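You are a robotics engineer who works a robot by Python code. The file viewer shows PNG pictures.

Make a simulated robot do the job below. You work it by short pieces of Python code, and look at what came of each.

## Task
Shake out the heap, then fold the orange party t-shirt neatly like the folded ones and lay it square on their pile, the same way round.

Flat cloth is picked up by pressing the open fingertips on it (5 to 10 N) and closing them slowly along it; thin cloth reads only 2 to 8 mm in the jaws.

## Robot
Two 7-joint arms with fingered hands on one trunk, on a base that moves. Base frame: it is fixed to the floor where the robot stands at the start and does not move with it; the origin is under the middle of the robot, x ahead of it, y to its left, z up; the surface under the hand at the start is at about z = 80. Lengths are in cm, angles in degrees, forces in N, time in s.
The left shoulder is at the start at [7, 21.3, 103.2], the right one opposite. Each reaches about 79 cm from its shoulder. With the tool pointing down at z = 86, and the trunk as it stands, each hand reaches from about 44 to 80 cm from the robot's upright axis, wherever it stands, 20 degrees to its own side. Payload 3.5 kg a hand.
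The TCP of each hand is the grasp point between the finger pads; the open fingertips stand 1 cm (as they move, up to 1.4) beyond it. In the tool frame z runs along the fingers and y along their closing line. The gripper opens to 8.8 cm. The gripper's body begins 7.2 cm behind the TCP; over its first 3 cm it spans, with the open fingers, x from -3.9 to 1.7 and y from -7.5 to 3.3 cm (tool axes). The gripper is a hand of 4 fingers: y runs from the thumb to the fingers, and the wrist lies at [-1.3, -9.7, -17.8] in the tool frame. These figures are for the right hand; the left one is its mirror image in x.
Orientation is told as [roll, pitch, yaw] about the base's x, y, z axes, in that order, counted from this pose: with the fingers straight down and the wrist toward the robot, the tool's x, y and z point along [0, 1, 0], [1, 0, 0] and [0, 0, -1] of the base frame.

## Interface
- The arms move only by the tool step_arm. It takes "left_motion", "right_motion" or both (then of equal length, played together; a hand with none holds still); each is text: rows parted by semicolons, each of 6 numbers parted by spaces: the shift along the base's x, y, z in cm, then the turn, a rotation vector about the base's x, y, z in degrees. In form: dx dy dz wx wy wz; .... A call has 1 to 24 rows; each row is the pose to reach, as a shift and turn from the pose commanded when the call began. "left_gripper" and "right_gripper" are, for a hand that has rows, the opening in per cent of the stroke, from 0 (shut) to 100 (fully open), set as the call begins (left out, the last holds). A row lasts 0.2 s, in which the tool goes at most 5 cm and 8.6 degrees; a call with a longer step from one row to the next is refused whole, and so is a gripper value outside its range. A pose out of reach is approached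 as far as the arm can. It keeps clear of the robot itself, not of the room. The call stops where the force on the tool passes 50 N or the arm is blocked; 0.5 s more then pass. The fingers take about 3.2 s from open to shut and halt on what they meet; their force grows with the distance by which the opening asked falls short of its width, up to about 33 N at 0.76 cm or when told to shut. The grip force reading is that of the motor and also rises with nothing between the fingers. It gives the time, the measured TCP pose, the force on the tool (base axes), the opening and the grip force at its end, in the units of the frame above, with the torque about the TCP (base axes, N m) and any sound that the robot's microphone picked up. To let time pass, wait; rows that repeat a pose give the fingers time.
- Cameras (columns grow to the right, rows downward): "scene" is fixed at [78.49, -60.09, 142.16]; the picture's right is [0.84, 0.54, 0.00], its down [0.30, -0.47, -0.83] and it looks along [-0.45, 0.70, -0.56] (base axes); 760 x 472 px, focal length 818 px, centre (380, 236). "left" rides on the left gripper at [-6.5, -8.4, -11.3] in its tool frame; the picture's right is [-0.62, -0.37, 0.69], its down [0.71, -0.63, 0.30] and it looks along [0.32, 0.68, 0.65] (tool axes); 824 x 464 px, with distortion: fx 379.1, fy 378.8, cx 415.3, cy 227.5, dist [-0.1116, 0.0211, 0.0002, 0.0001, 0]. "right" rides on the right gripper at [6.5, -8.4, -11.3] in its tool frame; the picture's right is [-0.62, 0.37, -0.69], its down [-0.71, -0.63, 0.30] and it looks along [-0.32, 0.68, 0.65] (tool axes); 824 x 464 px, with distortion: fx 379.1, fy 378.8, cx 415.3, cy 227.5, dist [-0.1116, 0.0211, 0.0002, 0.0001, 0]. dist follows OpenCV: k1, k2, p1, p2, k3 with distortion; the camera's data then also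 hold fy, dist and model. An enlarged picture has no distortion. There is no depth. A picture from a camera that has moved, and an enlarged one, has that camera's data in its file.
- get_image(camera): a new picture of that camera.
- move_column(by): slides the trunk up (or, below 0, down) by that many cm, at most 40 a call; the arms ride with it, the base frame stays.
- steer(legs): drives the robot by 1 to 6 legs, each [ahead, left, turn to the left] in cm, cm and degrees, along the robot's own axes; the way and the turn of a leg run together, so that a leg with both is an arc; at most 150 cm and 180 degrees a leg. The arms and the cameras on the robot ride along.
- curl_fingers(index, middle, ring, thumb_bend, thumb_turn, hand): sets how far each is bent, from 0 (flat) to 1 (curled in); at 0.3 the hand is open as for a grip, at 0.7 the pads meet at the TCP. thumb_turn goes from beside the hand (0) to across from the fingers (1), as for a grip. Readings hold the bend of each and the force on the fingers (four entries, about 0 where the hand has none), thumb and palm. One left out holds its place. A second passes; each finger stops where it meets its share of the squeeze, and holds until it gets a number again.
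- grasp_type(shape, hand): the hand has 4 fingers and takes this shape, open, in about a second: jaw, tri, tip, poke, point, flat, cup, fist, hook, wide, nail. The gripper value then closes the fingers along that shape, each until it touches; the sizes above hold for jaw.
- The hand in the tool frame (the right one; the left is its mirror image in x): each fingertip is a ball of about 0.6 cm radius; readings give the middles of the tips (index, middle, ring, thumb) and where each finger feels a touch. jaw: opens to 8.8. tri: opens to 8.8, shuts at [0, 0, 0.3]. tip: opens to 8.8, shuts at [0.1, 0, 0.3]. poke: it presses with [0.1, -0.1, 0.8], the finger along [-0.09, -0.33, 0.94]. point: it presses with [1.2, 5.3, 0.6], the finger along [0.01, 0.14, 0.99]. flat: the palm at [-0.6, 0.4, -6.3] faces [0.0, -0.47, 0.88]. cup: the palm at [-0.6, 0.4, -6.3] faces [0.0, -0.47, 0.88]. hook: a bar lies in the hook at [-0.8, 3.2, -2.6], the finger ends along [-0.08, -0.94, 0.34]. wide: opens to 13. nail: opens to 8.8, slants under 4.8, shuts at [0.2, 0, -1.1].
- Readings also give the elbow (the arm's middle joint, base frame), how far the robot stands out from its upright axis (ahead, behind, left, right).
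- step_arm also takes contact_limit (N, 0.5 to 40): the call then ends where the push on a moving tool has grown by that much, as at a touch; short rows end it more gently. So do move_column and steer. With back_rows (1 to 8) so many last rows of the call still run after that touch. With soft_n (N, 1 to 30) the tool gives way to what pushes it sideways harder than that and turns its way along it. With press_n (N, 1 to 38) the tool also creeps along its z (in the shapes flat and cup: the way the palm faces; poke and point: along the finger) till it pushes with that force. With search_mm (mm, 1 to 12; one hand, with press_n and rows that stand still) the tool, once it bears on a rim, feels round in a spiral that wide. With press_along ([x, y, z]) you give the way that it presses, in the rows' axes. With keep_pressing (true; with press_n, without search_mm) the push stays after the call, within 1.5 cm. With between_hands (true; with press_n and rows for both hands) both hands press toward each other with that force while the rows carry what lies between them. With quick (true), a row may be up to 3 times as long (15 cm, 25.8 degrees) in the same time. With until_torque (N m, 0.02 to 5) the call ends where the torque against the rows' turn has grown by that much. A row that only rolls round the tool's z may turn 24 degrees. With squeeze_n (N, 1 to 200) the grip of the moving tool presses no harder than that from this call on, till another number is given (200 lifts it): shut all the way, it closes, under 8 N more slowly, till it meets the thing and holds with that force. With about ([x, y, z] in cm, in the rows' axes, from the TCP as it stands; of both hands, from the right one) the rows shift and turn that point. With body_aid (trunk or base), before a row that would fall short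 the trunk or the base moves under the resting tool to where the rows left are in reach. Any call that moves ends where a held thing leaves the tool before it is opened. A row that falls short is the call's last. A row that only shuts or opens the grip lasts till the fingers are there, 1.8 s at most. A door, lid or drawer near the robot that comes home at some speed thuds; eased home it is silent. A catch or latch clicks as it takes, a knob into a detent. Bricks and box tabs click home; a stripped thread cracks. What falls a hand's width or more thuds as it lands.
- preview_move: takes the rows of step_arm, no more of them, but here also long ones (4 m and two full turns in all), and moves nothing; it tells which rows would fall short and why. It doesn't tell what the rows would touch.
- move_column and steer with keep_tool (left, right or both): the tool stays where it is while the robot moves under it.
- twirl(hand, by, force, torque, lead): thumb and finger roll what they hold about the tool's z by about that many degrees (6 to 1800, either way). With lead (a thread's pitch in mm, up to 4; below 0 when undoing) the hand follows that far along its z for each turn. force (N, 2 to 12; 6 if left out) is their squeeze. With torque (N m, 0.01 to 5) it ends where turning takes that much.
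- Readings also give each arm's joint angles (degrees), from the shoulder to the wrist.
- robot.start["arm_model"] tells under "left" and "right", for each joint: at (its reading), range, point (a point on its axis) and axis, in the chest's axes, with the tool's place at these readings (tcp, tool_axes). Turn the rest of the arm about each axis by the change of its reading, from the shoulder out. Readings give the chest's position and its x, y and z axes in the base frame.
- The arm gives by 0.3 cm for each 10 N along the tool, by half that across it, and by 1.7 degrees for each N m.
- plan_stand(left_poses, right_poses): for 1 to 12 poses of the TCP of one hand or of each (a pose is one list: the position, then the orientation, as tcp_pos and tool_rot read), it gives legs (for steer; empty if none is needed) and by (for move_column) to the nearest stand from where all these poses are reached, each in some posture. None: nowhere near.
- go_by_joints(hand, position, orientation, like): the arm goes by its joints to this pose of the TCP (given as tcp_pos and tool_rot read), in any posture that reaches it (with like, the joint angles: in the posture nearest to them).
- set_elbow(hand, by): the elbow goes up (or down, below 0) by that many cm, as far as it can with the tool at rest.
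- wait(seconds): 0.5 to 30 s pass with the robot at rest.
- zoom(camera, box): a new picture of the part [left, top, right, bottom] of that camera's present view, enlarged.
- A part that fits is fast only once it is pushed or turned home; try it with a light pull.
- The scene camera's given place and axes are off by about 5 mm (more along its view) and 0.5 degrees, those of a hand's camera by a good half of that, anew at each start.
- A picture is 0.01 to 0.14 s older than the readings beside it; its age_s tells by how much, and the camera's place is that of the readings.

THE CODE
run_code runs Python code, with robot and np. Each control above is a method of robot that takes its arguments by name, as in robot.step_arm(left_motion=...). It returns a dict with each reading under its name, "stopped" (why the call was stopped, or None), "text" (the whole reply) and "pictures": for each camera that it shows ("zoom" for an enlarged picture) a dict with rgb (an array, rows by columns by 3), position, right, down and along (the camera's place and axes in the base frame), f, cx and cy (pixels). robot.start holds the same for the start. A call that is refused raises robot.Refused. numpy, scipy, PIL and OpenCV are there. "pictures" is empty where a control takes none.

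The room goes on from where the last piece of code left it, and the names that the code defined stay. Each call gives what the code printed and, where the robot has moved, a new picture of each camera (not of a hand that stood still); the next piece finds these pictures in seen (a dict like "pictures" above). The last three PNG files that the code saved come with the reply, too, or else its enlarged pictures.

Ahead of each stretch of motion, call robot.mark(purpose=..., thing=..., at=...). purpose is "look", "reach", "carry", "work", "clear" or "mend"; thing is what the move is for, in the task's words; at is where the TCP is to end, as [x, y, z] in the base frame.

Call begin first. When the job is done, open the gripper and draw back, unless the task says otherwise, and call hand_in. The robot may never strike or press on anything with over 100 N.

Request:
begin()

```text
The code runs in /workdir/runs/start0.
time: 0.0
left_tcp_pos: [49.55, 12.3, 111.08]
left_tool_rot: [0.0, 0.3, 0.2]
left_ft_force: [0.0, 0.0, 0.0]
left_wrist_torque: [0.0, 0.0, 0.0]
left_gripper_width: 8.75
left_finger_force: 0.1
left_shape: jaw
left_bend: [0.3, 0.3, 0.3, 0.3, 0.97]
left_finger forces: [0.1, 0.1, 0.0, 0.0, 0.0, 0.1]
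left_fingertips: [[-0.53, 4.89, 0.2], [0.87, 4.99, 0.3], [2.28, 5.05, 0.0], [0.0, -5.01, 0.13]]
left_joint angles: [155.6, 21.7, 61.6, 92.1, 72.1, -25.9, -22.0]
left_elbow: [19.99, 29.78, 128.52]
right_tcp_pos: [43.16, -36.91, 115.38]
right_tool_rot: [-0.4, 0.0, -0.4]
right_ft_force: [0.0, 0.0, 0.0]
right_wrist_torque: [0.0, 0.0, 0.0]
right_gripper_width: 8.75
right_finger_force: 0.1
right_shape: jaw
right_bend: [0.3, 0.3, 0.3, 0.3, 0.97]
right_finger forces: [0.1, 0.0, 0.1, 0.0, 0.1, 0.0]
right_fingertips: [[0.51, 4.9, 0.24], [-0.86, 5.01, 0.32], [-2.31, 5.02, 0.01], [-0.01, -5.02, 0.19]]
right_joint angles: [163.2, -9.3, -68.4, 88.2, -75.7, -36.1, 13.3]
right_elbow: [16.59, -19.2, 131.2]
trunk travel left (down, up): [-59.6, 24.4]
robot x, y, heading: [0.09, -0.14, 0.0]
stands out: [56.0, 26.0, 37.0, 43.0]
chest position: [0.26, -0.03, 103.23]
chest axes: [[1.0, 0.0, -0.0024], [0.0, 1.0, 0.0003], [0.0024, -0.0003, 1.0]]
at 0 s; pictures: scene, right, left
```

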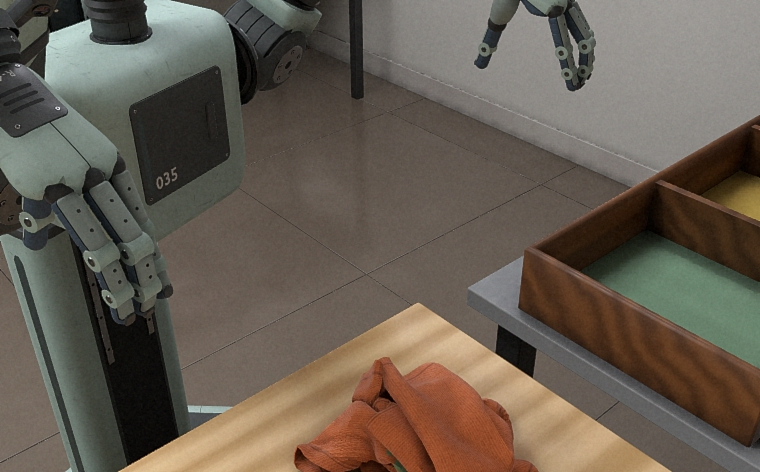

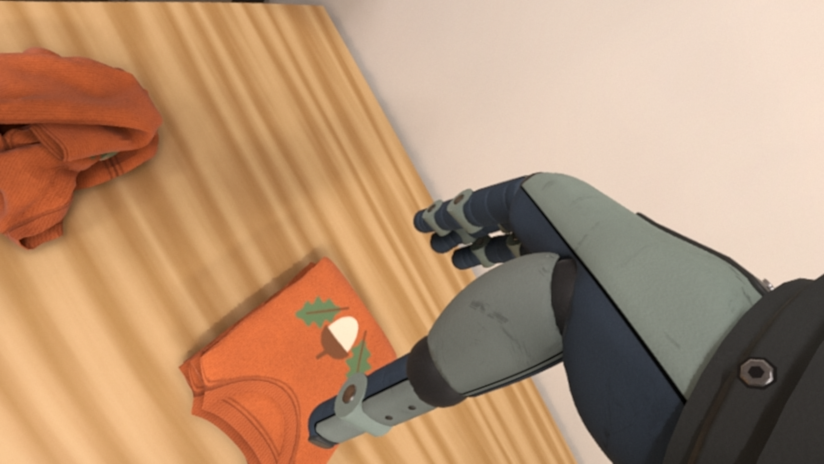

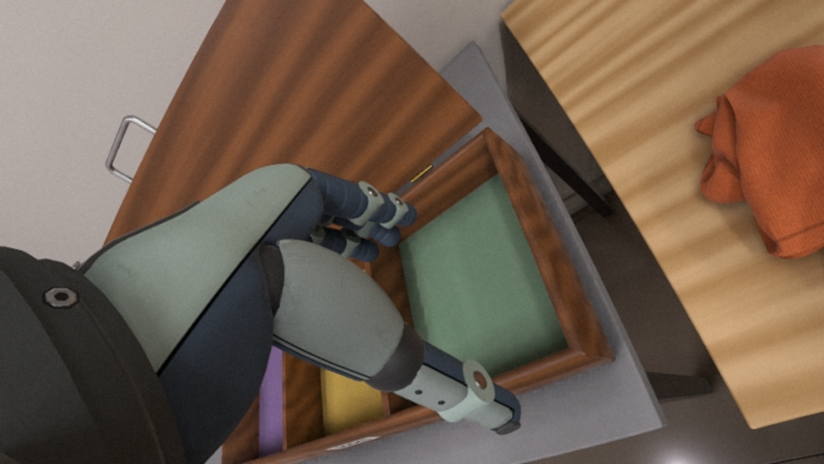

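```python
import numpy as np, cv2, json
from PIL import Image
s=robot.start
print(s.keys())
for k,v in s['pictures'].items():
    print(k,{a:(b if a!='rgb' else b.shape) for a,b in v.items()})
print(s['arm_model'])
```

```text
dict_keys(['stopped', 'text', 'time', 'left_tcp_pos', 'left_tool_rot', 'left_ft_force', 'left_wrist_torque', 'left_gripper_width', 'left_finger_force', 'left_shape', 'left_bend', 'left_finger forces', 'left_fingertips', 'left_joint angles', 'left_elbow', 'right_tcp_pos', 'right_tool_rot', 'right_ft_force', 'right_wrist_torque', 'right_gripper_width', 'right_finger_force', 'right_shape', 'right_bend', 'right_finger forces', 'right_fingertips', 'right_joint angles', 'right_elbow', 'trunk travel left (down, up)', 'robot x, y, heading', 'stands out', 'chest position', 'chest axes', 'pictures', 'arm_model'])
scene {'position': array([ 78.49, -60.09, 142.16]), 'right': array([0.8436, 0.5369, 0.    ]), 'down': array([ 0.3   , -0.4713, -0.8294]), 'along': array([-0.4453,  0.6997, -0.5587]), 'f': 817.7, 'cx': 380.0, 'cy': 236.0, 'age_s': 0.079, 'rgb': (472, 760, 3)}
right {'position': array([ 34.87, -30.26, 126.75]), 'right': array([ 0.3641, -0.6183,  0.6964]), 'down': array([-0.6366, -0.7111, -0.2985]), 'along': array([ 0.6799, -0.3347, -0.6526]), 'f': 379.1, 'cx': 415.3, 'cy': 227.5, 'fy': 378.8, 'dist': array([-1.116e-01,  2.110e-02,  2.000e-04,  1.000e-04,  0.000e+00]), 'model': 'radial', 'age_s': 0.051, 'rgb': (464, 824, 3)}
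left {'position': array([ 41.24,   5.78, 122.45]), 'right': array([-0.3721, -0.6211, -0.6898]), 'down': array([-0.6329,  0.7134, -0.3009]), 'along': array([ 0.6789,  0.3245, -0.6586]), 'f': 379.1, 'cx': 415.3, 'cy': 227.5, 'fy': 378.8, 'dist': array([-1.116e-01,  2.110e-02,  2.000e-04,  1.000e-04,  0.000e+00]), 'model': 'radial', 'age_s': 0.04, 'rgb': (464, 824, 3)}
{'left': {'at': [155.58, 21.66, 61.56, 92.07, 72.07, -25.91, -22.02], 'range': [[-66.0, 170.0], [-23.0, 147.0], [-147.0, 147.0], [2.0, 144.0], [-84.0, 84.0], [-115.0, 115.0], [-172.0, 172.0]], 'point': [[6.75, 14.58, 0.03], [6.75, 21.32, 0.02], [10.13, 24.6, 7.52], [19.67, 29.86, 25.31], [33.1, 12.45, 29.31], [39.35, 13.65, 25.87], [42.65, 13.65, 21.48]], 'axis': [[0.0, -1.0, 0.0003], [-0.9115, 0.0001, 0.4112], [-0.3822, -0.3695, -0.847], [0.7292, 0.4425, -0.522], [0.4024, 0.3396, 0.8501], [0.302, -0.9259, 0.2269], [-0.6015, -0.0004, 0.7989]], 'slides': [False, False, False, False, False, False, False], 'tcp': [49.03, 12.39, 8.09], 'tool_axes': [[-0.0027, 1.0, -0.0015], [1.0, 0.0027, -0.0004], [-0.0004, -0.0015, -1.0]]}, 'right': {'at': [163.18, -9.27, -68.42, 88.16, -75.71, -36.1, 13.29], 'range': [[-66.0, 170.0], [-23.0, 147.0], [-147.0, 147.0], [2.0, 144.0], [-84.0, 84.0], [-115.0, 115.0], [-172.0, 172.0]], 'point': [[6.75, -14.5, 0.04], [6.75, -21.25, 0.04], [9.26, -19.82, 8.41], [16.25, -19.15, 28.05], [25.99, -38.81, 32.29], [32.84, -37.89, 30.15], [36.17, -37.95, 25.77]], 'axis': [[0.0, -1.0, 0.0003], [0.9579, -0.0001, -0.287], [0.2833, 0.1614, 0.9454], [0.8738, 0.3629, -0.3238], [-0.2704, -0.1907, -0.9437], [0.176, -0.9735, 0.1463], [0.6055, -0.0102, -0.7958]], 'slides': [False, False, False, False, False, False, False], 'tcp': [42.62, -36.83, 12.4], 'tool_axes': [[0.0071, 0.9999, -0.0073], [1.0, -0.0071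, 0.0047], [0.0046, -0.0074, -1.0]]}}
at 0 s; pictures: none, as the robot has not moved
```

```python
def ray(p,u,v):
    if 'dist' in p and p.get('dist') is not None:
        K=np.array([[p['f'],0,p['cx']],[0,p.get('fy',p['f']),p['cy']],[0,0,1.]])
        x,y=cv2.undistortPointsIter(np.array([[[u,v]]],float),K,np.array(p['dist'],float),None,None,(3,100,1e-9))[0,0]
    else:
        x=(u-p['cx'])/p['f'];y=(v-p['cy'])/p['f']
    d=np.array(p['along'])+x*np.array(p['right'])+y*np.array(p['down'])
    return d/np.linalg.norm(d)
def onz(p,u,v,z=80.):
    d=ray(p,u,v);o=np.array(p['position']);return o+d*(z-o[2])/d[2]
def proj(p,P):
    P=np.asarray(P,float);d=P-np.array(p['position'])
    Z=d@np.array(p['along']);x=d@np.array(p['right'])/Z;y=d@np.array(p['down'])/Z
    r2=x*x+y*y
    if p.get('dist') is not None:
        k1,k2,p1,p2,k3=p['dist'];f=1+k1*r2+k2*r2**2+k3*r2**3
        x,y=x*f+2*p1*x*y+p2*(r2+2*x*x),y*f+p1*(r2+2*y*y)+2*p2*x*y
    u=p['cx']+p['f']*x;v=p['cy']+p.get('fy',p['f'])*y
    bad=(Z<=0.5)|(r2>3.5)
    return np.where(bad,-1e4,u),np.where(bad,-1e4,v)
def tri(obs):
    A=np.zeros((3,3));b=np.zeros(3)
    for p,u,v in obs:
        d=ray(p,u,v);M=np.eye(3)-np.outer(d,d);A+=M;b+=M@np.array(p['position'])
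    X=np.linalg.solve(A,b)
    res=[np.linalg.norm(np.cross(X-np.array(p['position']),ray(p,u,v))) for p,u,v in obs]
    return X,res
def top(p,xr=(25,115),yr=(-100,30),z=80.,sc=8,grid=10):
    # picture: up = +x, left = +y
    H=int((xr[1]-xr[0])*sc);W=int((yr[1]-yr[0])*sc)
    X,Y=np.meshgrid(xr[1]-np.arange(H)/sc,yr[1]-np.arange(W)/sc,indexing='ij')
    u,v=proj(p,np.stack([X,Y,np.full_like(X,z)],-1))
    im=cv2.remap(np.ascontiguousarray(p['rgb']),u.astype(np.float32),v.astype(np.float32),cv2.INTER_CUBIC)
    if grid:
        ov=im.copy()
        for x in range(int(np.ceil(xr[0]/grid))*grid,int(xr[1])+1,grid):
            r=int(round((xr[1]-x)*sc));cv2.line(ov,(0,r),(W,r),(0,255,255),1);cv2.putText(im,str(x),(2,r-2),0,0.45,(0,255,255),1);cv2.putText(ov,str(x),(2,r-2),0,0.45,(0,255,255),1)
        for y in range(int(np.ceil(yr[0]/grid))*grid,int(yr[1])+1,grid):
            c=int(round((yr[1]-y)*sc));cv2.line(ov,(c,0),(c,H),(0,255,255),1);cv2.putText(im,str(y),(c+2,12),0,0.45,(0,255,255),1);cv2.putText(ov,str(y),(c+2,12),0,0.45,(0,255,255),1)
        im=cv2.addWeighted(im,0.65,ov,0.35,0)
    return im
def save(im,n): Image.fromarray(im).save(n)
P0=s['pictures']
for k in P0: save(top(P0[k]),f'top_{k}.png')
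```

```text
at 0 s; pictures: top_scene.png, top_right.png, top_left.png
```

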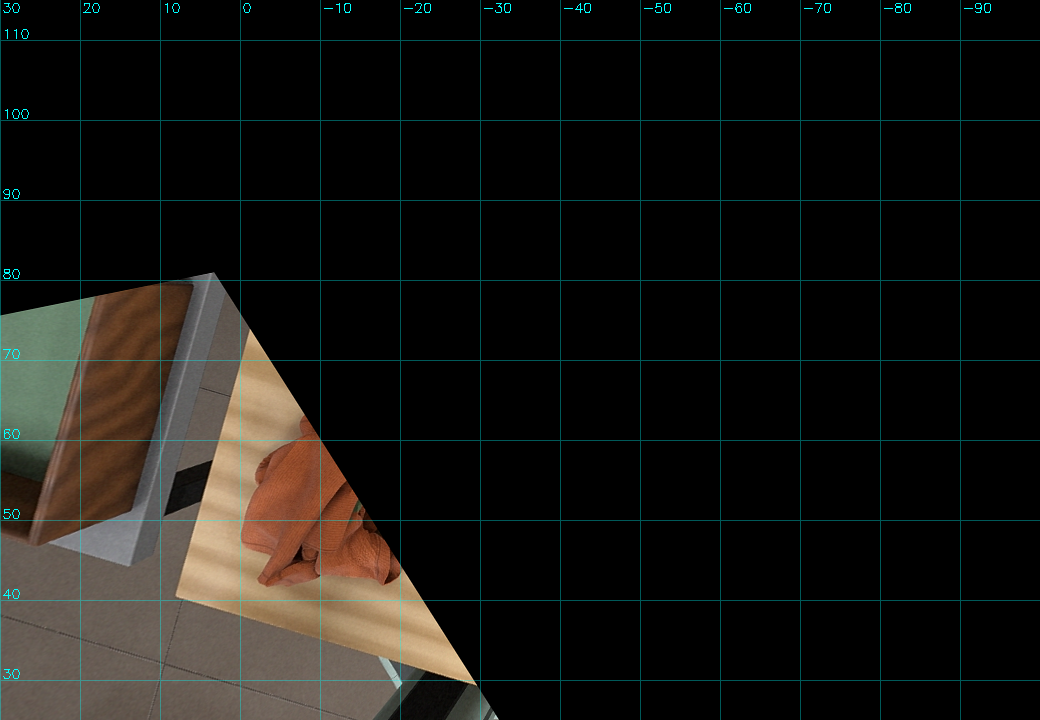

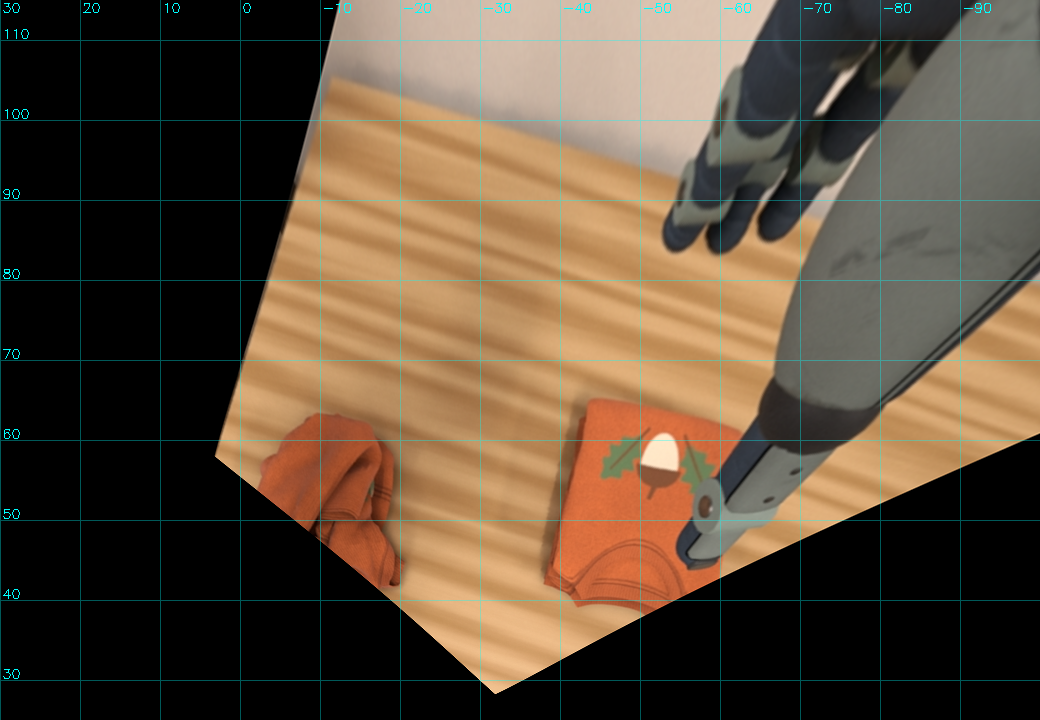

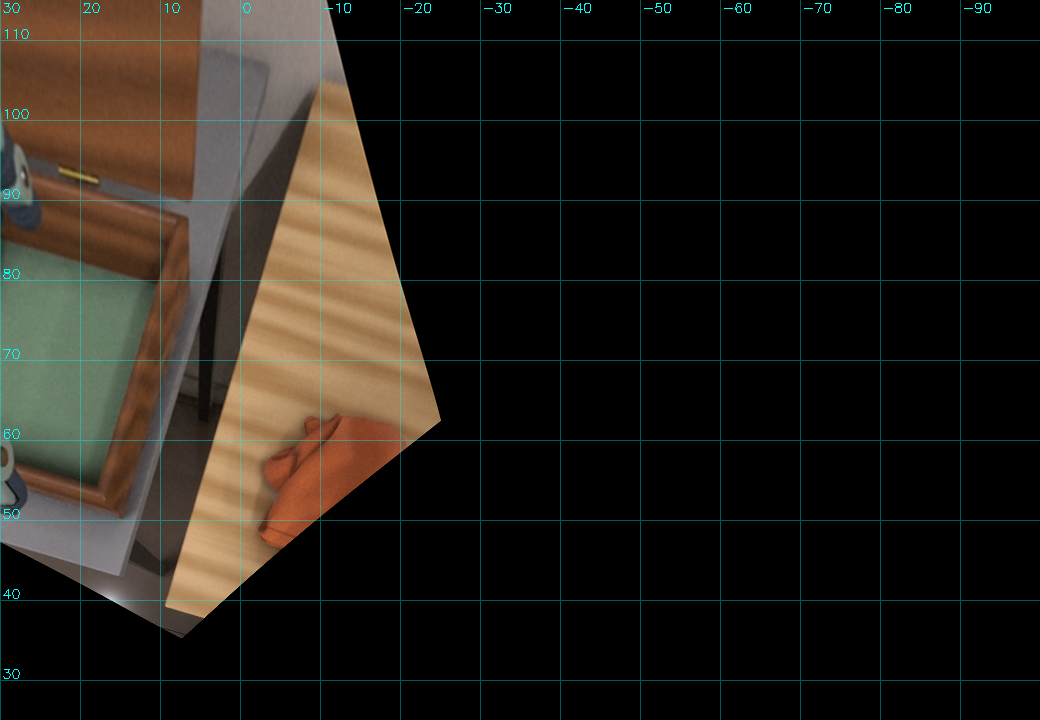

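```python
z1=robot.zoom(camera='right',box=[160,240,420,464])
z2=robot.zoom(camera='right',box=[0,30,240,270])
z3=robot.zoom(camera='scene',box=[270,320,560,472])
for z in (z1,z2,z3): print({a:(b if a!='rgb' else b.shape) for a,b in z['pictures']['zoom'].items()})
```

```text
{'position': array([ 34.87, -30.26, 126.75]), 'right': array([ 0.3641, -0.6183,  0.6964]), 'down': array([-0.6366, -0.7111, -0.2985]), 'along': array([ 0.6799, -0.3347, -0.6526]), 'f': 703.0, 'cx': 668.1, 'cy': -23.4, 'age_s': 0.051, 'rgb': (460, 824, 3)}
{'position': array([ 34.87, -30.26, 126.75]), 'right': array([ 0.3641, -0.6183,  0.6964]), 'down': array([-0.6366, -0.7111, -0.2985]), 'along': array([ 0.6799, -0.3347, -0.6526]), 'f': 626.9, 'cx': 824.2, 'cy': 379.8, 'age_s': 0.051, 'rgb': (460, 824, 3)}
{'position': array([ 78.49, -60.09, 142.16]), 'right': array([0.8436, 0.5369, 0.    ]), 'down': array([ 0.3   , -0.4713, -0.8294]), 'along': array([-0.4453,  0.6997, -0.5587]), 'f': 2143.0, 'cx': 288.3, 'cy': -146.5, 'age_s': 0.079, 'rgb': (472, 760, 3)}
at 0 s; pictures: 002_zoom.png, 003_zoom.png, 004_zoom.png
```

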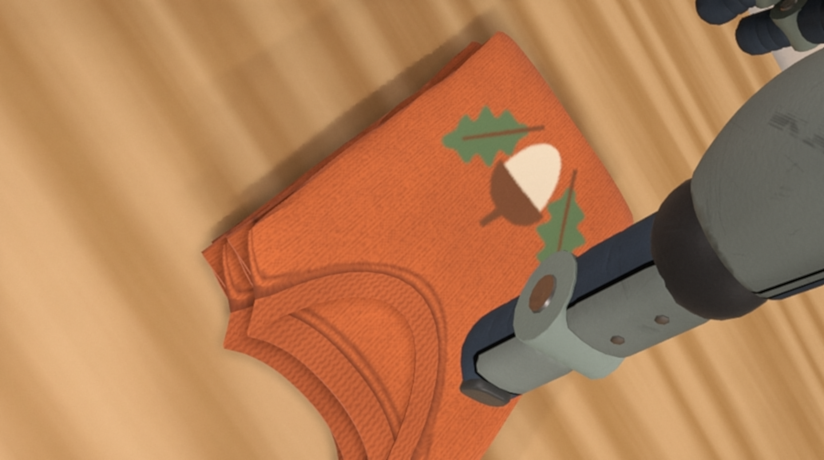

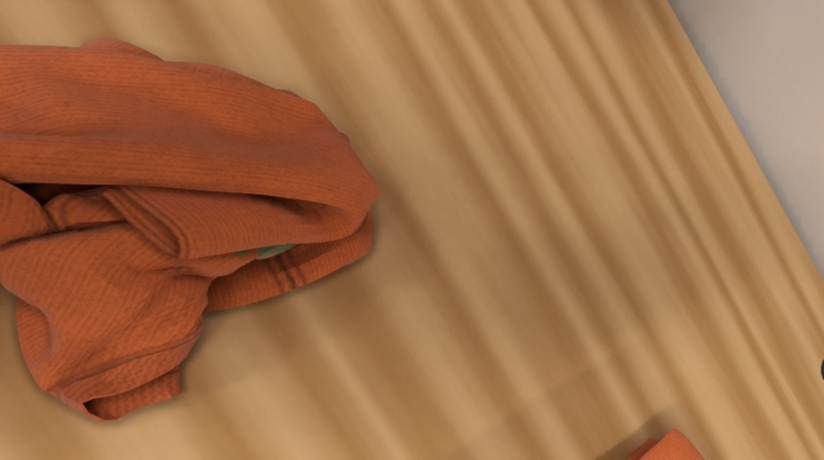

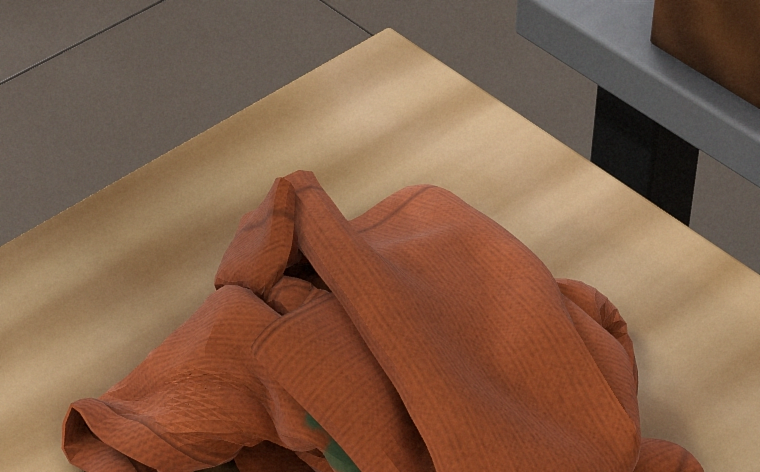

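```python
print('corner',tri([(P0['scene'],418,303),(P0['left'],752,428)]))
print('far corner',tri([(P0['right'],323,5),(P0['left'],502,16)]))
for uv in [(323,5),(430,185),(520,355),(578,462)]:
    print(uv,onz(P0['right'],*uv))
for uv in [(418,303),(122,470),(670,470)]:
    print(uv,onz(P0['scene'],*uv))
save(top(P0['right'],xr=(10,120),yr=(-200,20),sc=5),'a.png')
save(top(z1['pictures']['zoom'],xr=(30,70),yr=(-70,-30),z=82,sc=20,grid=5),'b.png')
```

```text
corner (array([39.43606466,  9.60840039, 78.37973856]), [np.float64(0.2564590348063345), np.float64(0.2564590348063422)])
far corner (array([107.77070542, -10.75571382,  78.04768328]), [np.float64(0.46043816474548316), np.float64(0.46043816474547655)])
(323, 5) [105.65005252 -11.40024239  80.        ]
(430, 185) [ 95.32684634 -52.27637087  80.        ]
(520, 355) [ 82.03758967 -93.31011177  80.        ]
(578, 462) [  72.39978209 -126.03189434   80.        ]
(418, 303) [40.64645211  7.95957747 80.        ]
(122, 470) [ 29.63789916 -29.21283047  80.        ]
(670, 470) [73.78424776 -1.11636939 80.        ]
at 0 s; pictures: a.png, b.png
```

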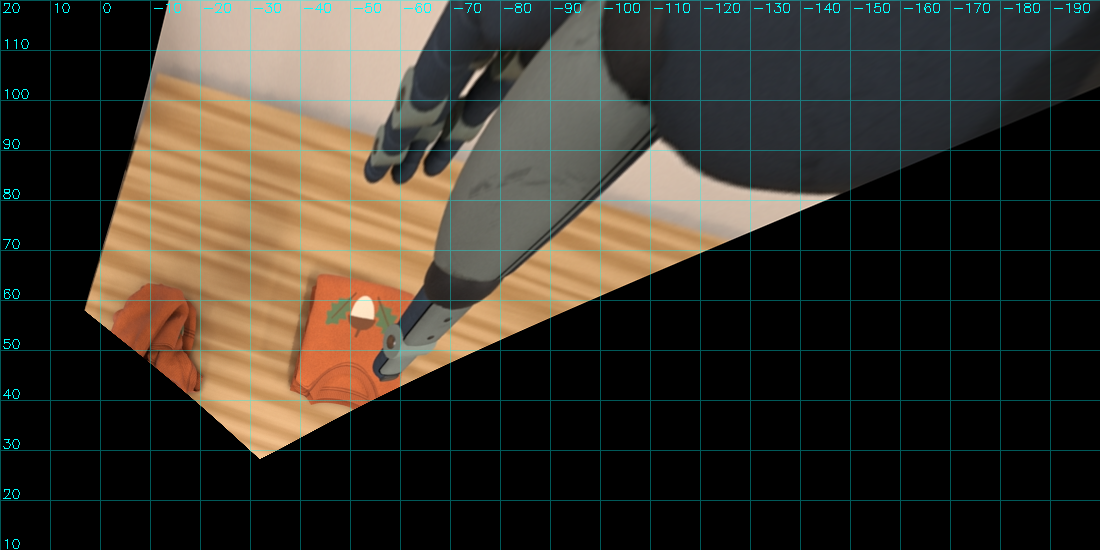

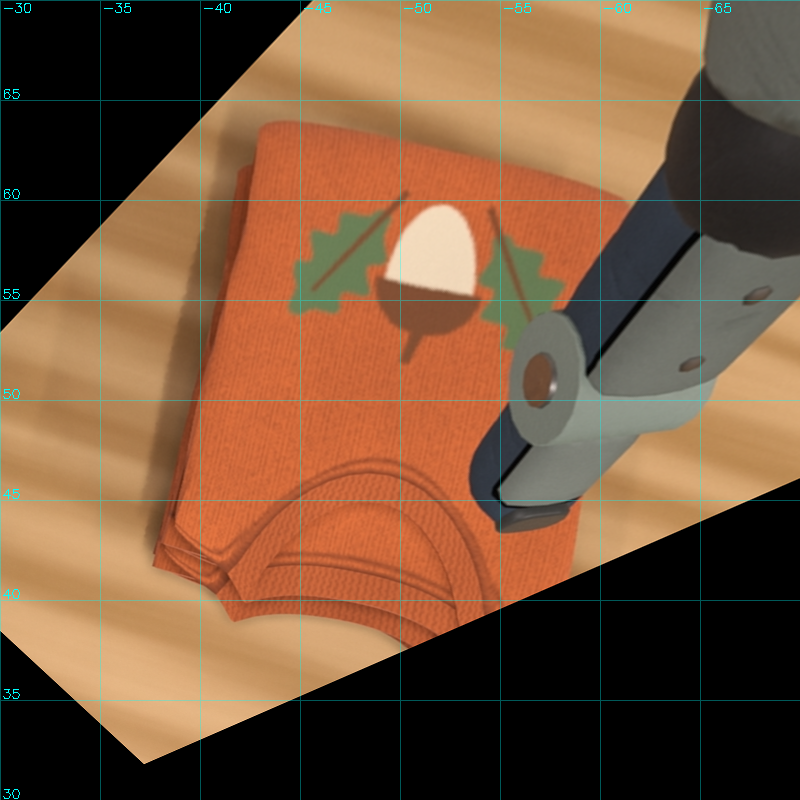

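```python
from scipy.spatial.transform import Rotation as Rot
from scipy.optimize import least_squares
AM=s['arm_model']
R0=np.array([[0,1,0],[1,0,0],[0,0,-1.]]).T
def Rof(rpy): return Rot.from_euler('xyz',rpy,degrees=True).as_matrix()@R0
def rpyof(R): return Rot.from_matrix(R@R0.T).as_euler('xyz',degrees=True)
def rod(a,t):
    K=np.array([[0,-a[2],a[1]],[a[2],0,-a[0]],[-a[1],a[0],0]]);return np.eye(3)+np.sin(t)*K+(1-np.cos(t))*K@K
def fk(h,q,pts=False):
    m=AM[h];R=np.eye(3);t=np.zeros(3);PP=[]
    for i in range(7):
        a=np.array(m['axis'][i]);a=a/np.linalg.norm(a);p=np.array(m['point'][i])
        PP.append(R@p+t)
        Ri=rod(a,np.radians(q[i]-m['at'][i]))
        t=R@(p-Ri@p)+t;R=R@Ri
    T=np.array(m['tool_axes']).T
    if pts: return R@np.array(m['tcp'])+t,R@T,PP
    return R@np.array(m['tcp'])+t,R@T
def ik(h,p,R,q0=None,margin=3):
    m=AM[h];rg=np.array(m['range']);q0=np.array(m['at'] if q0 is None else q0,float)
    lo,hi=rg[:,0]+margin,rg[:,1]-margin
    q0=np.clip(q0,lo+.01,hi-.01)
    def f(q):
        a,b=fk(h,q);return np.r_[a-p,Rot.from_matrix(b@R.T).as_rotvec()*25,(q-q0)*0.002]
    r=least_squares(f,q0,bounds=(lo,hi),max_nfev=60)
    e=f(r.x);return r.x,np.linalg.norm(e[:3]),np.degrees(np.linalg.norm(e[3:6])/25)
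for cz in (103,113,123):
  for yaw in (0,45,90):
    print('chest z',cz,'yaw',yaw)
    for y in (-35,-20,0,15):
        print('  y',y,''.join('#' if (lambda r:r[1]<.3 and r[2]<1.5)(ik('right',np.array([x,y,79-cz]),Rof([0,0,yaw]))) else '.' for x in range(20,95,5)))
print('      x from 20 step 5')
```

```text
chest z 103 yaw 0
  y -35 ...########....
  y -20 .....#######...
  y 0 ..#########....
  y 15 ......##.......
chest z 103 yaw 45
  y -35 .#########.....
  y -20 ....#######....
  y 0 ...########....
  y 15 .########......
chest z 103 yaw 90
  y -35 #########......
  y -20 ..#######......
  y 0 ..#######......
  y 15 ########.......
chest z 113 yaw 0
  y -35 ..#########....
  y -20 ....#######....
  y 0 ...#######.....
  y 15 .....###.......
chest z 113 yaw 45
  y -35 ##########.....
  y -20 ..########.....
  y 0 ..########.....
  y 15 .########......
chest z 113 yaw 90
  y -35 ########.......
  y -20 .########......
  y 0 #########......
  y 15 ########.......
chest z 123 yaw 0
  y -35 ##########.....
  y -20 ##########.....
  y 0 #..#######.....
  y 15 #######........
chest z 123 yaw 45
  y -35 #########......
  y -20 ##########.....
  y 0 #########......
  y 15 ########.......
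chest z 123 yaw 90
  y -35 #######........
  y -20 ########.......
  y 0 ########.......
  y 15 #######........
      x from 20 step 5
at 0 s; pictures: none, as the robot has not moved
```

```python
TH=np.radians(-16.4);TC=np.array([39.4,9.6,0.]);ZT=78.2
RT=Rot.from_euler('z',TH).as_matrix()
def T2B(p): return RT@np.array(p,float)+TC
def B2T(p): return RT.T@(np.array(p,float)-TC)
def camT(p):
    q=dict(p);q['position']=B2T(p['position'])
    for k in('right','down','along'): q[k]=RT.T@np.array(p[k])
    return q
HIST=[]
def show(r):
    global LAST
    LAST=r;HIST.append(r)
    print('t',r['time'],'stopped',r['stopped'])
    for h in('left','right'):
        if h+'_tcp_pos' in r:
            print(h,'T',B2T(r[h+'_tcp_pos']).round(2),'rot',rpyof(RT.T@Rof(r[h+'_tool_rot'])).round(1),'F',r[h+'_ft_force'],'w',r[h+'_gripper_width'],'gf',r[h+'_finger_force'],'ff',r.get(h+'_finger forces'),'q',r[h+'_joint angles'],'elb',B2T(r[h+'_elbow']).round(0))
    b=r['robot x, y, heading'];print('base T',B2T([b[0],b[1],0])[:2].round(2),round(b[2]+16.4,2),'chest z',r['chest position'][2])
robot.mark(purpose='reach',thing='orange party t-shirt (heap)',at=[51,-2.2,111])
r=robot.steer(legs=[[0,0,-16.4]]);show(r);print(r['text'])
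```

```text
t 1.5 stopped None
left T [ 14.51  -8.03 111.09] rot [0.  0.4 0. ] F [0.0, -0.5, -0.4] w 8.75 gf 0.0 ff [0.1, 0.1, 0.1, 0.0, 0.0, 0.0] q [155.6, 21.6, 61.5, 92.0, 72.1, -26.0, -22.1] elb [-15.   9. 129.]
right T [  8.03 -57.28 115.43] rot [-0.4  0.1 -0.5] F [0.1, -0.1, 0.0] w 8.79 gf 0.1 ff [0.0, 0.0, 0.0, 0.1, 0.0, 0.1] q [163.2, -9.2, -68.4, 88.0, -75.8, -36.2, 13.4] elb [-19. -40. 131.]
base T [-34.96 -20.6 ] -0.2 chest z 103.23
time: 1.5
left_tcp_pos: [51.05, -2.2, 111.09]
left_tool_rot: [0.0, 0.4, -16.4]
left_ft_force: [0.0, -0.5, -0.4]
left_wrist_torque: [0.06, -0.02, 0.03]
left_gripper_width: 8.75
left_finger_force: 0.0
left_shape: jaw
left_bend: [0.3, 0.3, 0.3, 0.3, 0.97]
left_finger forces: [0.1, 0.1, 0.1, 0.0, 0.0, 0.0]
left_fingertips: [[-0.53, 4.89, 0.2], [0.87, 4.99, 0.3], [2.28, 5.05, 0.0], [0.0, -5.01, 0.13]]
left_joint angles: [155.6, 21.6, 61.5, 92.0, 72.1, -26.0, -22.1]
left_elbow: [27.61, 22.91, 128.51]
right_tcp_pos: [30.93, -47.62, 115.43]
right_tool_rot: [-0.4, 0.1, -16.9]
right_ft_force: [0.1, -0.1, 0.0]
right_wrist_torque: [0.0, 0.01, -0.01]
right_gripper_width: 8.79
right_finger_force: 0.1
right_shape: jaw
right_bend: [0.3, 0.3, 0.3, 0.3, 0.97]
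right_finger forces: [0.0, 0.0, 0.0, 0.1, 0.0, 0.1]
right_fingertips: [[0.51, 4.9, 0.24], [-0.86, 5.01, 0.32], [-2.31, 5.02, 0.01], [-0.01, -5.02, 0.19]]
right_joint angles: [163.2, -9.2, -68.4, 88.0, -75.8, -36.2, 13.4]
right_elbow: [10.41, -23.2, 131.2]
trunk travel left (down, up): [-59.6, 24.4]
robot x, y, heading: [0.05, -0.29, -16.6]
stands out: [56.0, 26.0, 37.0, 43.0]
chest position: [0.27, -0.04, 103.23]
chest axes: [[0.9587, -0.2845, -0.0025], [0.2845, 0.9587, -0.0002], [0.0025, -0.0005, 1.0]]
at 2 s; pictures: scene, right, left
```

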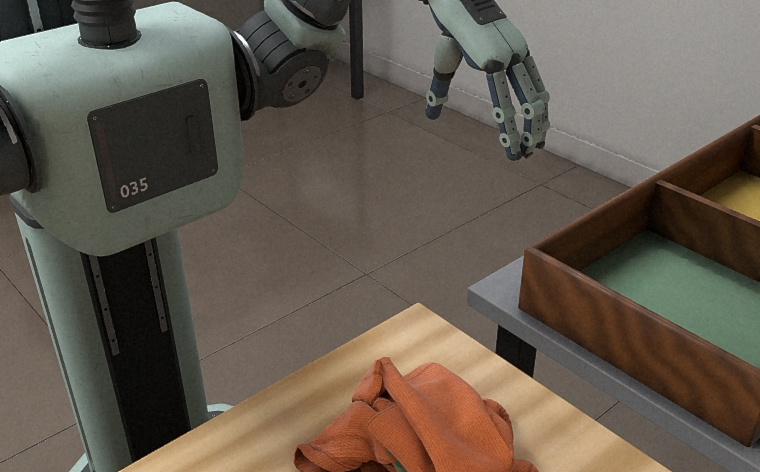

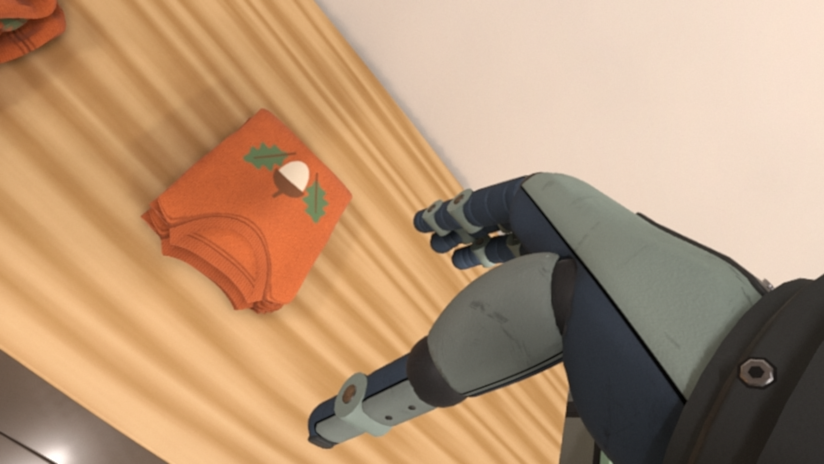

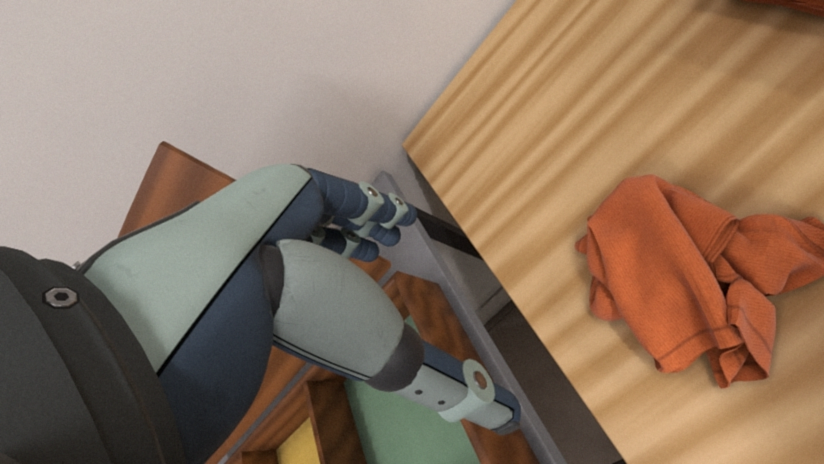

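```python
P1={k:camT(v) for k,v in seen.items()}
zp=camT(robot.zoom(camera='right',box=[120,95,370,330])['pictures']['zoom'])
zh=camT(robot.zoom(camera='left',box=[560,160,824,400])['pictures']['zoom'])
zp0=camT(z1['pictures']['zoom'])
save(top(P1['right'],xr=(-10,80),yr=(-150,0),z=ZT,sc=7),'a.png')
save(zp['rgb'],'b.png');save(zh['rgb'],'c.png')
```

```text
at 2 s; pictures: a.png, b.png, c.png
```

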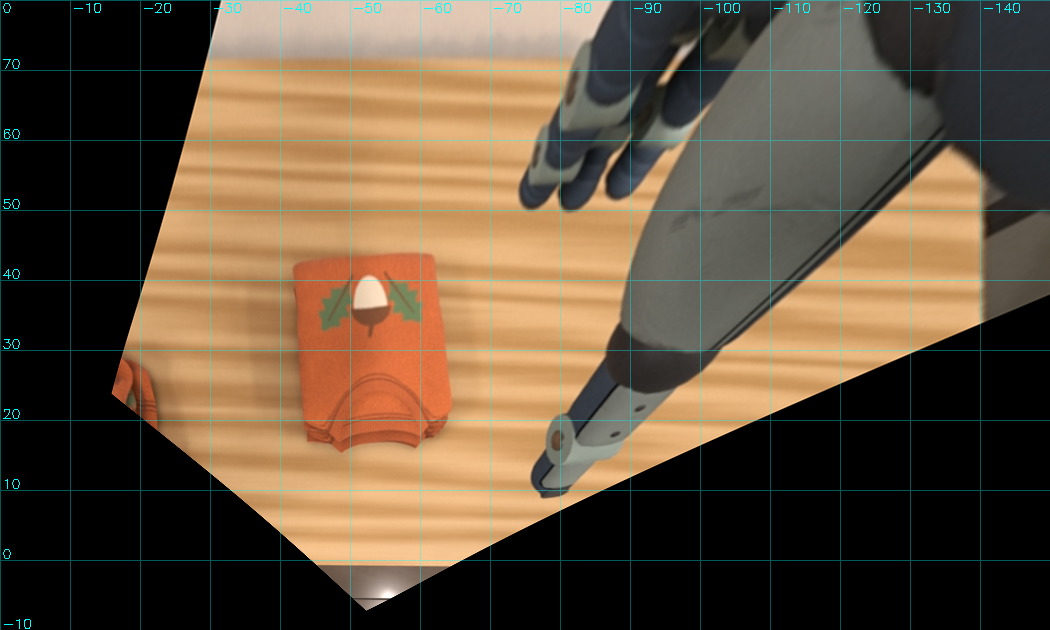

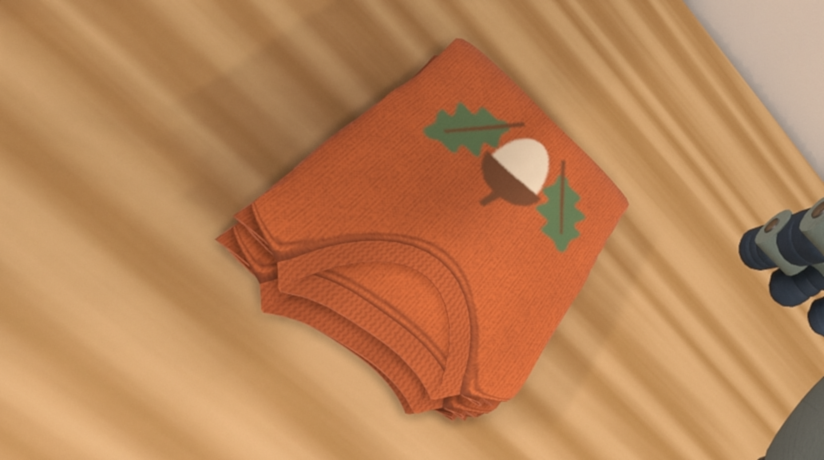

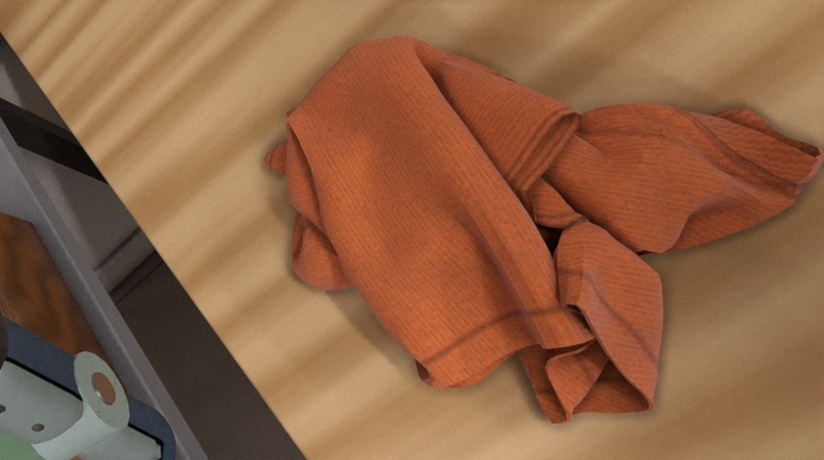

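```python
pairs={'stem':((482,224),(481,204)),'leafL stalk':((543,128),(523,124)),'leafR stalk':((575,171),(563,161)),'leafL tip':((443,141),(425,131)),'collarL':((248,338),(278,290)),'collarL low':((224,347),(262,312)),'cornerL low':((202,251),(216,239)),'farL':((500,33),(459,39))}
for k,(a,b) in pairs.items():
    X,res=tri([(zp0,*a),(zp,*b)]);print(k,X.round(2),np.round(res,2))
save(top(zp,xr=(10,50),yr=(-72,-32),z=81.5,sc=22,grid=5),'a.png')
save(top(zh,xr=(0,36),yr=(-32,2),z=81.5,sc=26,grid=5),'b.png')
zs=camT(z3['pictures']['zoom']);zr=camT(z2['pictures']['zoom'])
save(top(zr,xr=(0,36),yr=(-32,2),z=81.5,sc=26,grid=5),'c.png')
```

```text
stem [ 26.87 -52.54  85.97] [0.12 0.12]
leafL stalk [ 34.11 -50.45  86.15] [0.09 0.09]
leafR stalk [ 34.43 -54.27  86.23] [0.09 0.09]
leafL tip [ 27.45 -46.89  86.44] [0.06 0.06]
collarL [ 14.24 -48.75  86.09] [0.1 0.1]
collarL low [ 13.78 -48.97  83.33] [0.08 0.08]
cornerL low [ 15.47 -44.54  82.52] [0.05 0.05]
farL [ 35.25 -43.39  86.03] [0.08 0.08]
at 2 s; pictures: a.png, b.png, c.png
```

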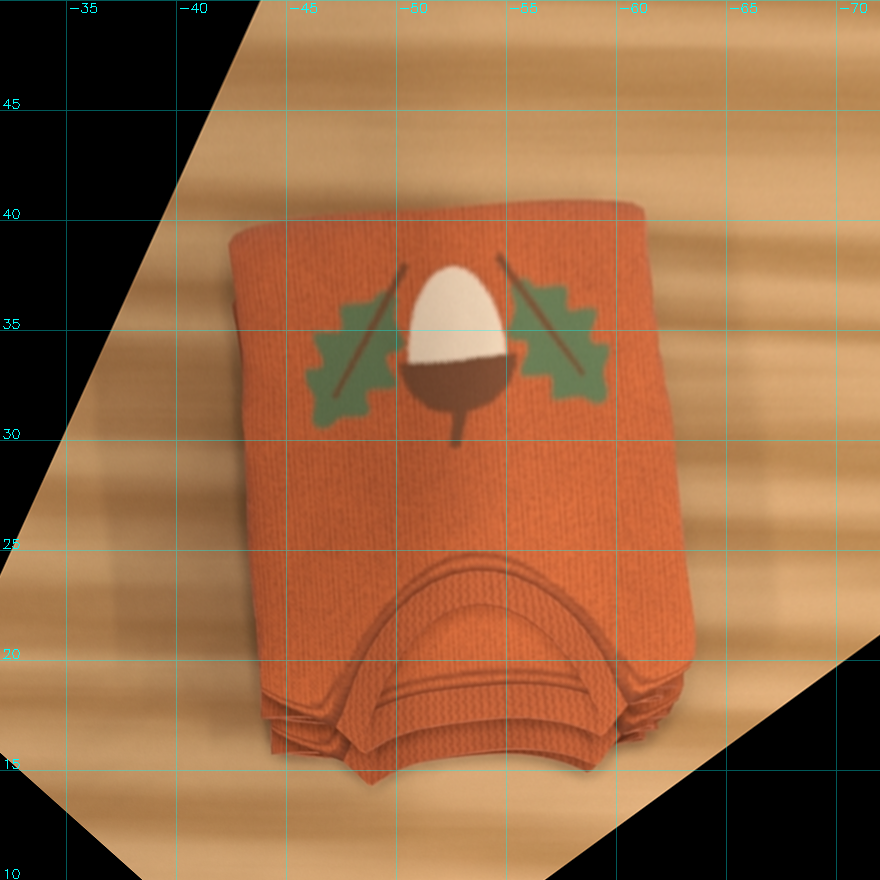

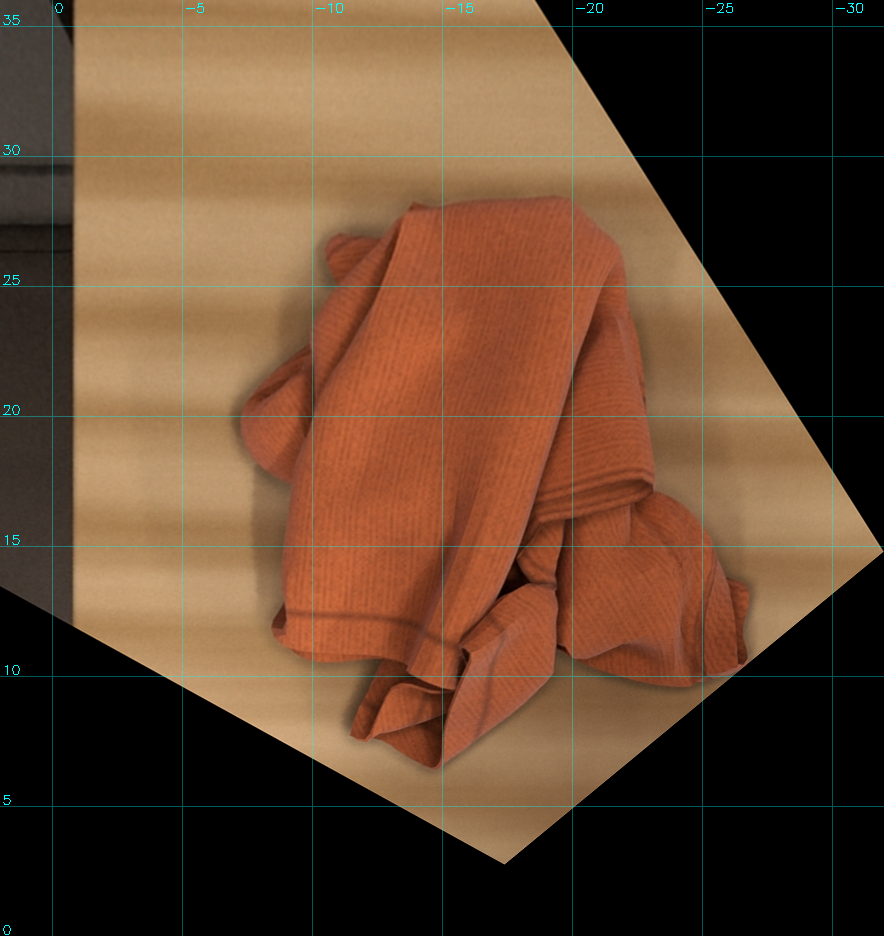

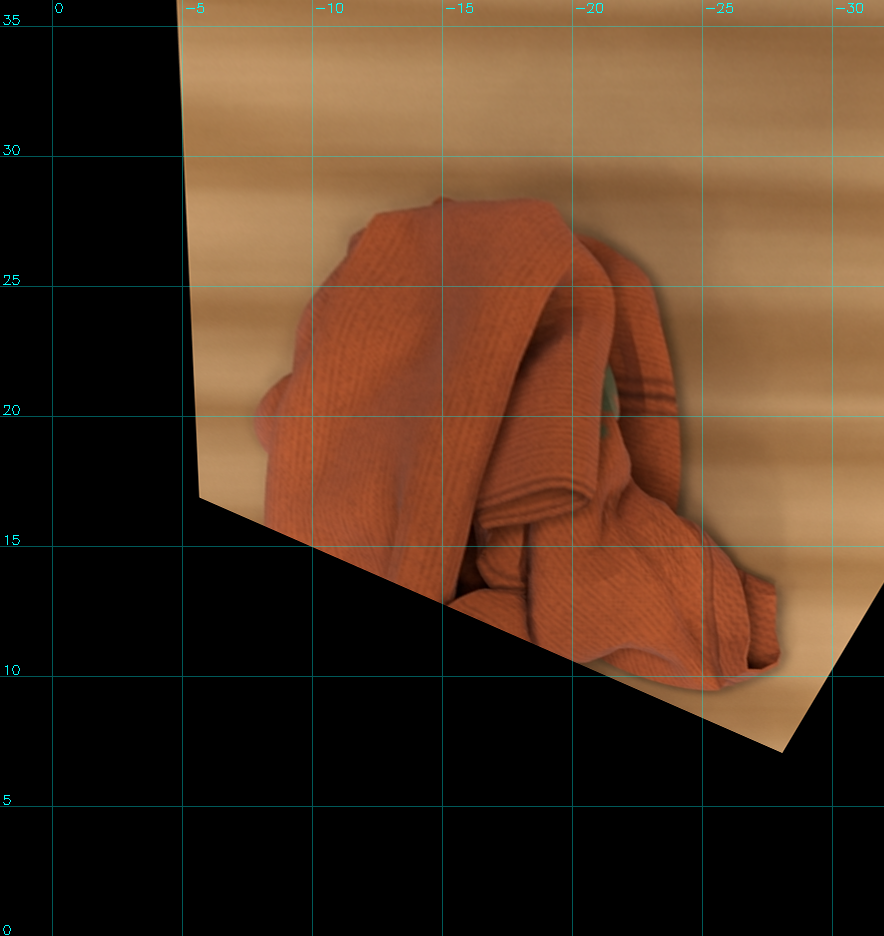

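```python
za=camT(robot.zoom(camera='left',box=[690,195,824,300])['pictures']['zoom'])
zb=camT(robot.zoom(camera='left',box=[640,275,800,395])['pictures']['zoom'])
zc=camT(robot.zoom(camera='scene',box=[285,380,420,472])['pictures']['zoom'])
```

```text
at 2 s; pictures: 009_zoom.png, 010_zoom.png, 011_zoom.png
```

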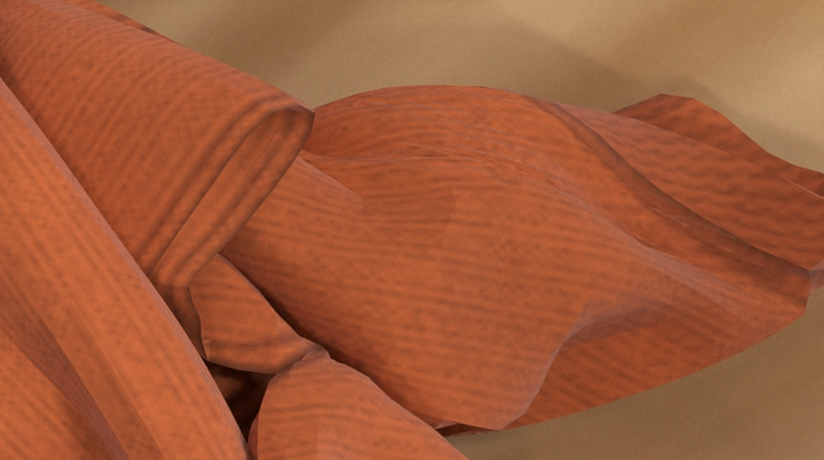

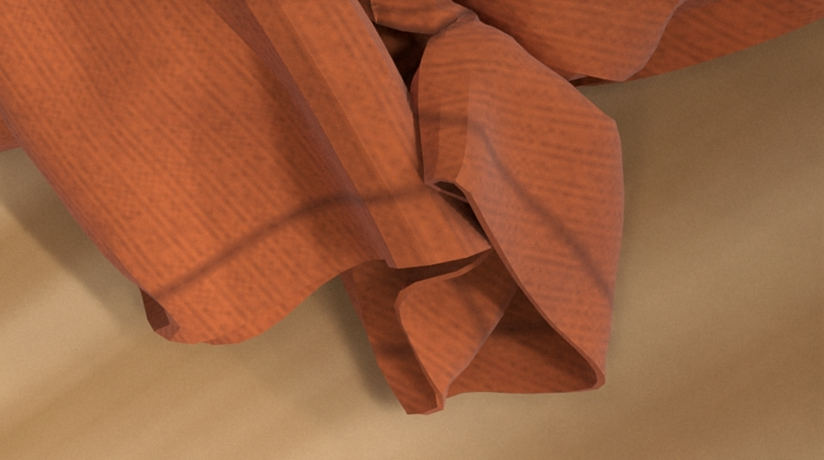

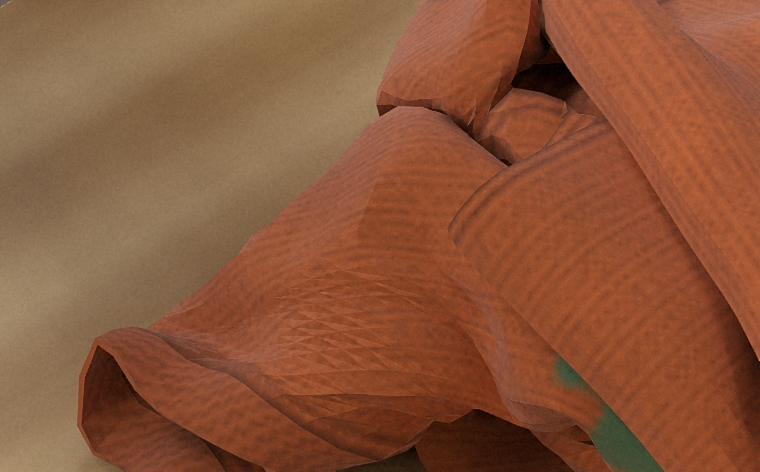

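```python
P0T={k:camT(v) for k,v in P0.items()}
def epi(pa,uv,pb,zs_=np.arange(78,92,1.)):
    im=pb['rgb'].copy()
    for (u,v) in uv:
        for z in zs_:
            a,b=proj(pb,onz(pa,u,v,z))
            cv2.circle(im,(int(a),int(b)),2,(0,255,255) if z%2==0 else (255,255,255),-1)
            if z%4==0: cv2.putText(im,str(int(z)),(int(a)+3,int(b)-3),0,0.35,(255,255,255),1)
    return im
zs2=camT(robot.zoom(camera='scene',box=[340,345,500,445])['pictures']['zoom'])
save(epi(zb,[(142,290),(175,342),(385,262),(490,250),(415,413),(600,385)],zs2),'a.png')
im=epi(zb,[(142,290),(175,342)],P0T['left'])[30:280,680:824]
save(cv2.resize(im,None,fx=4,fy=4,interpolation=cv2.INTER_CUBIC),'b.png')
save(zs2['rgb'],'c.png')
```

```text
at 2 s; pictures: a.png, b.png, c.png
```

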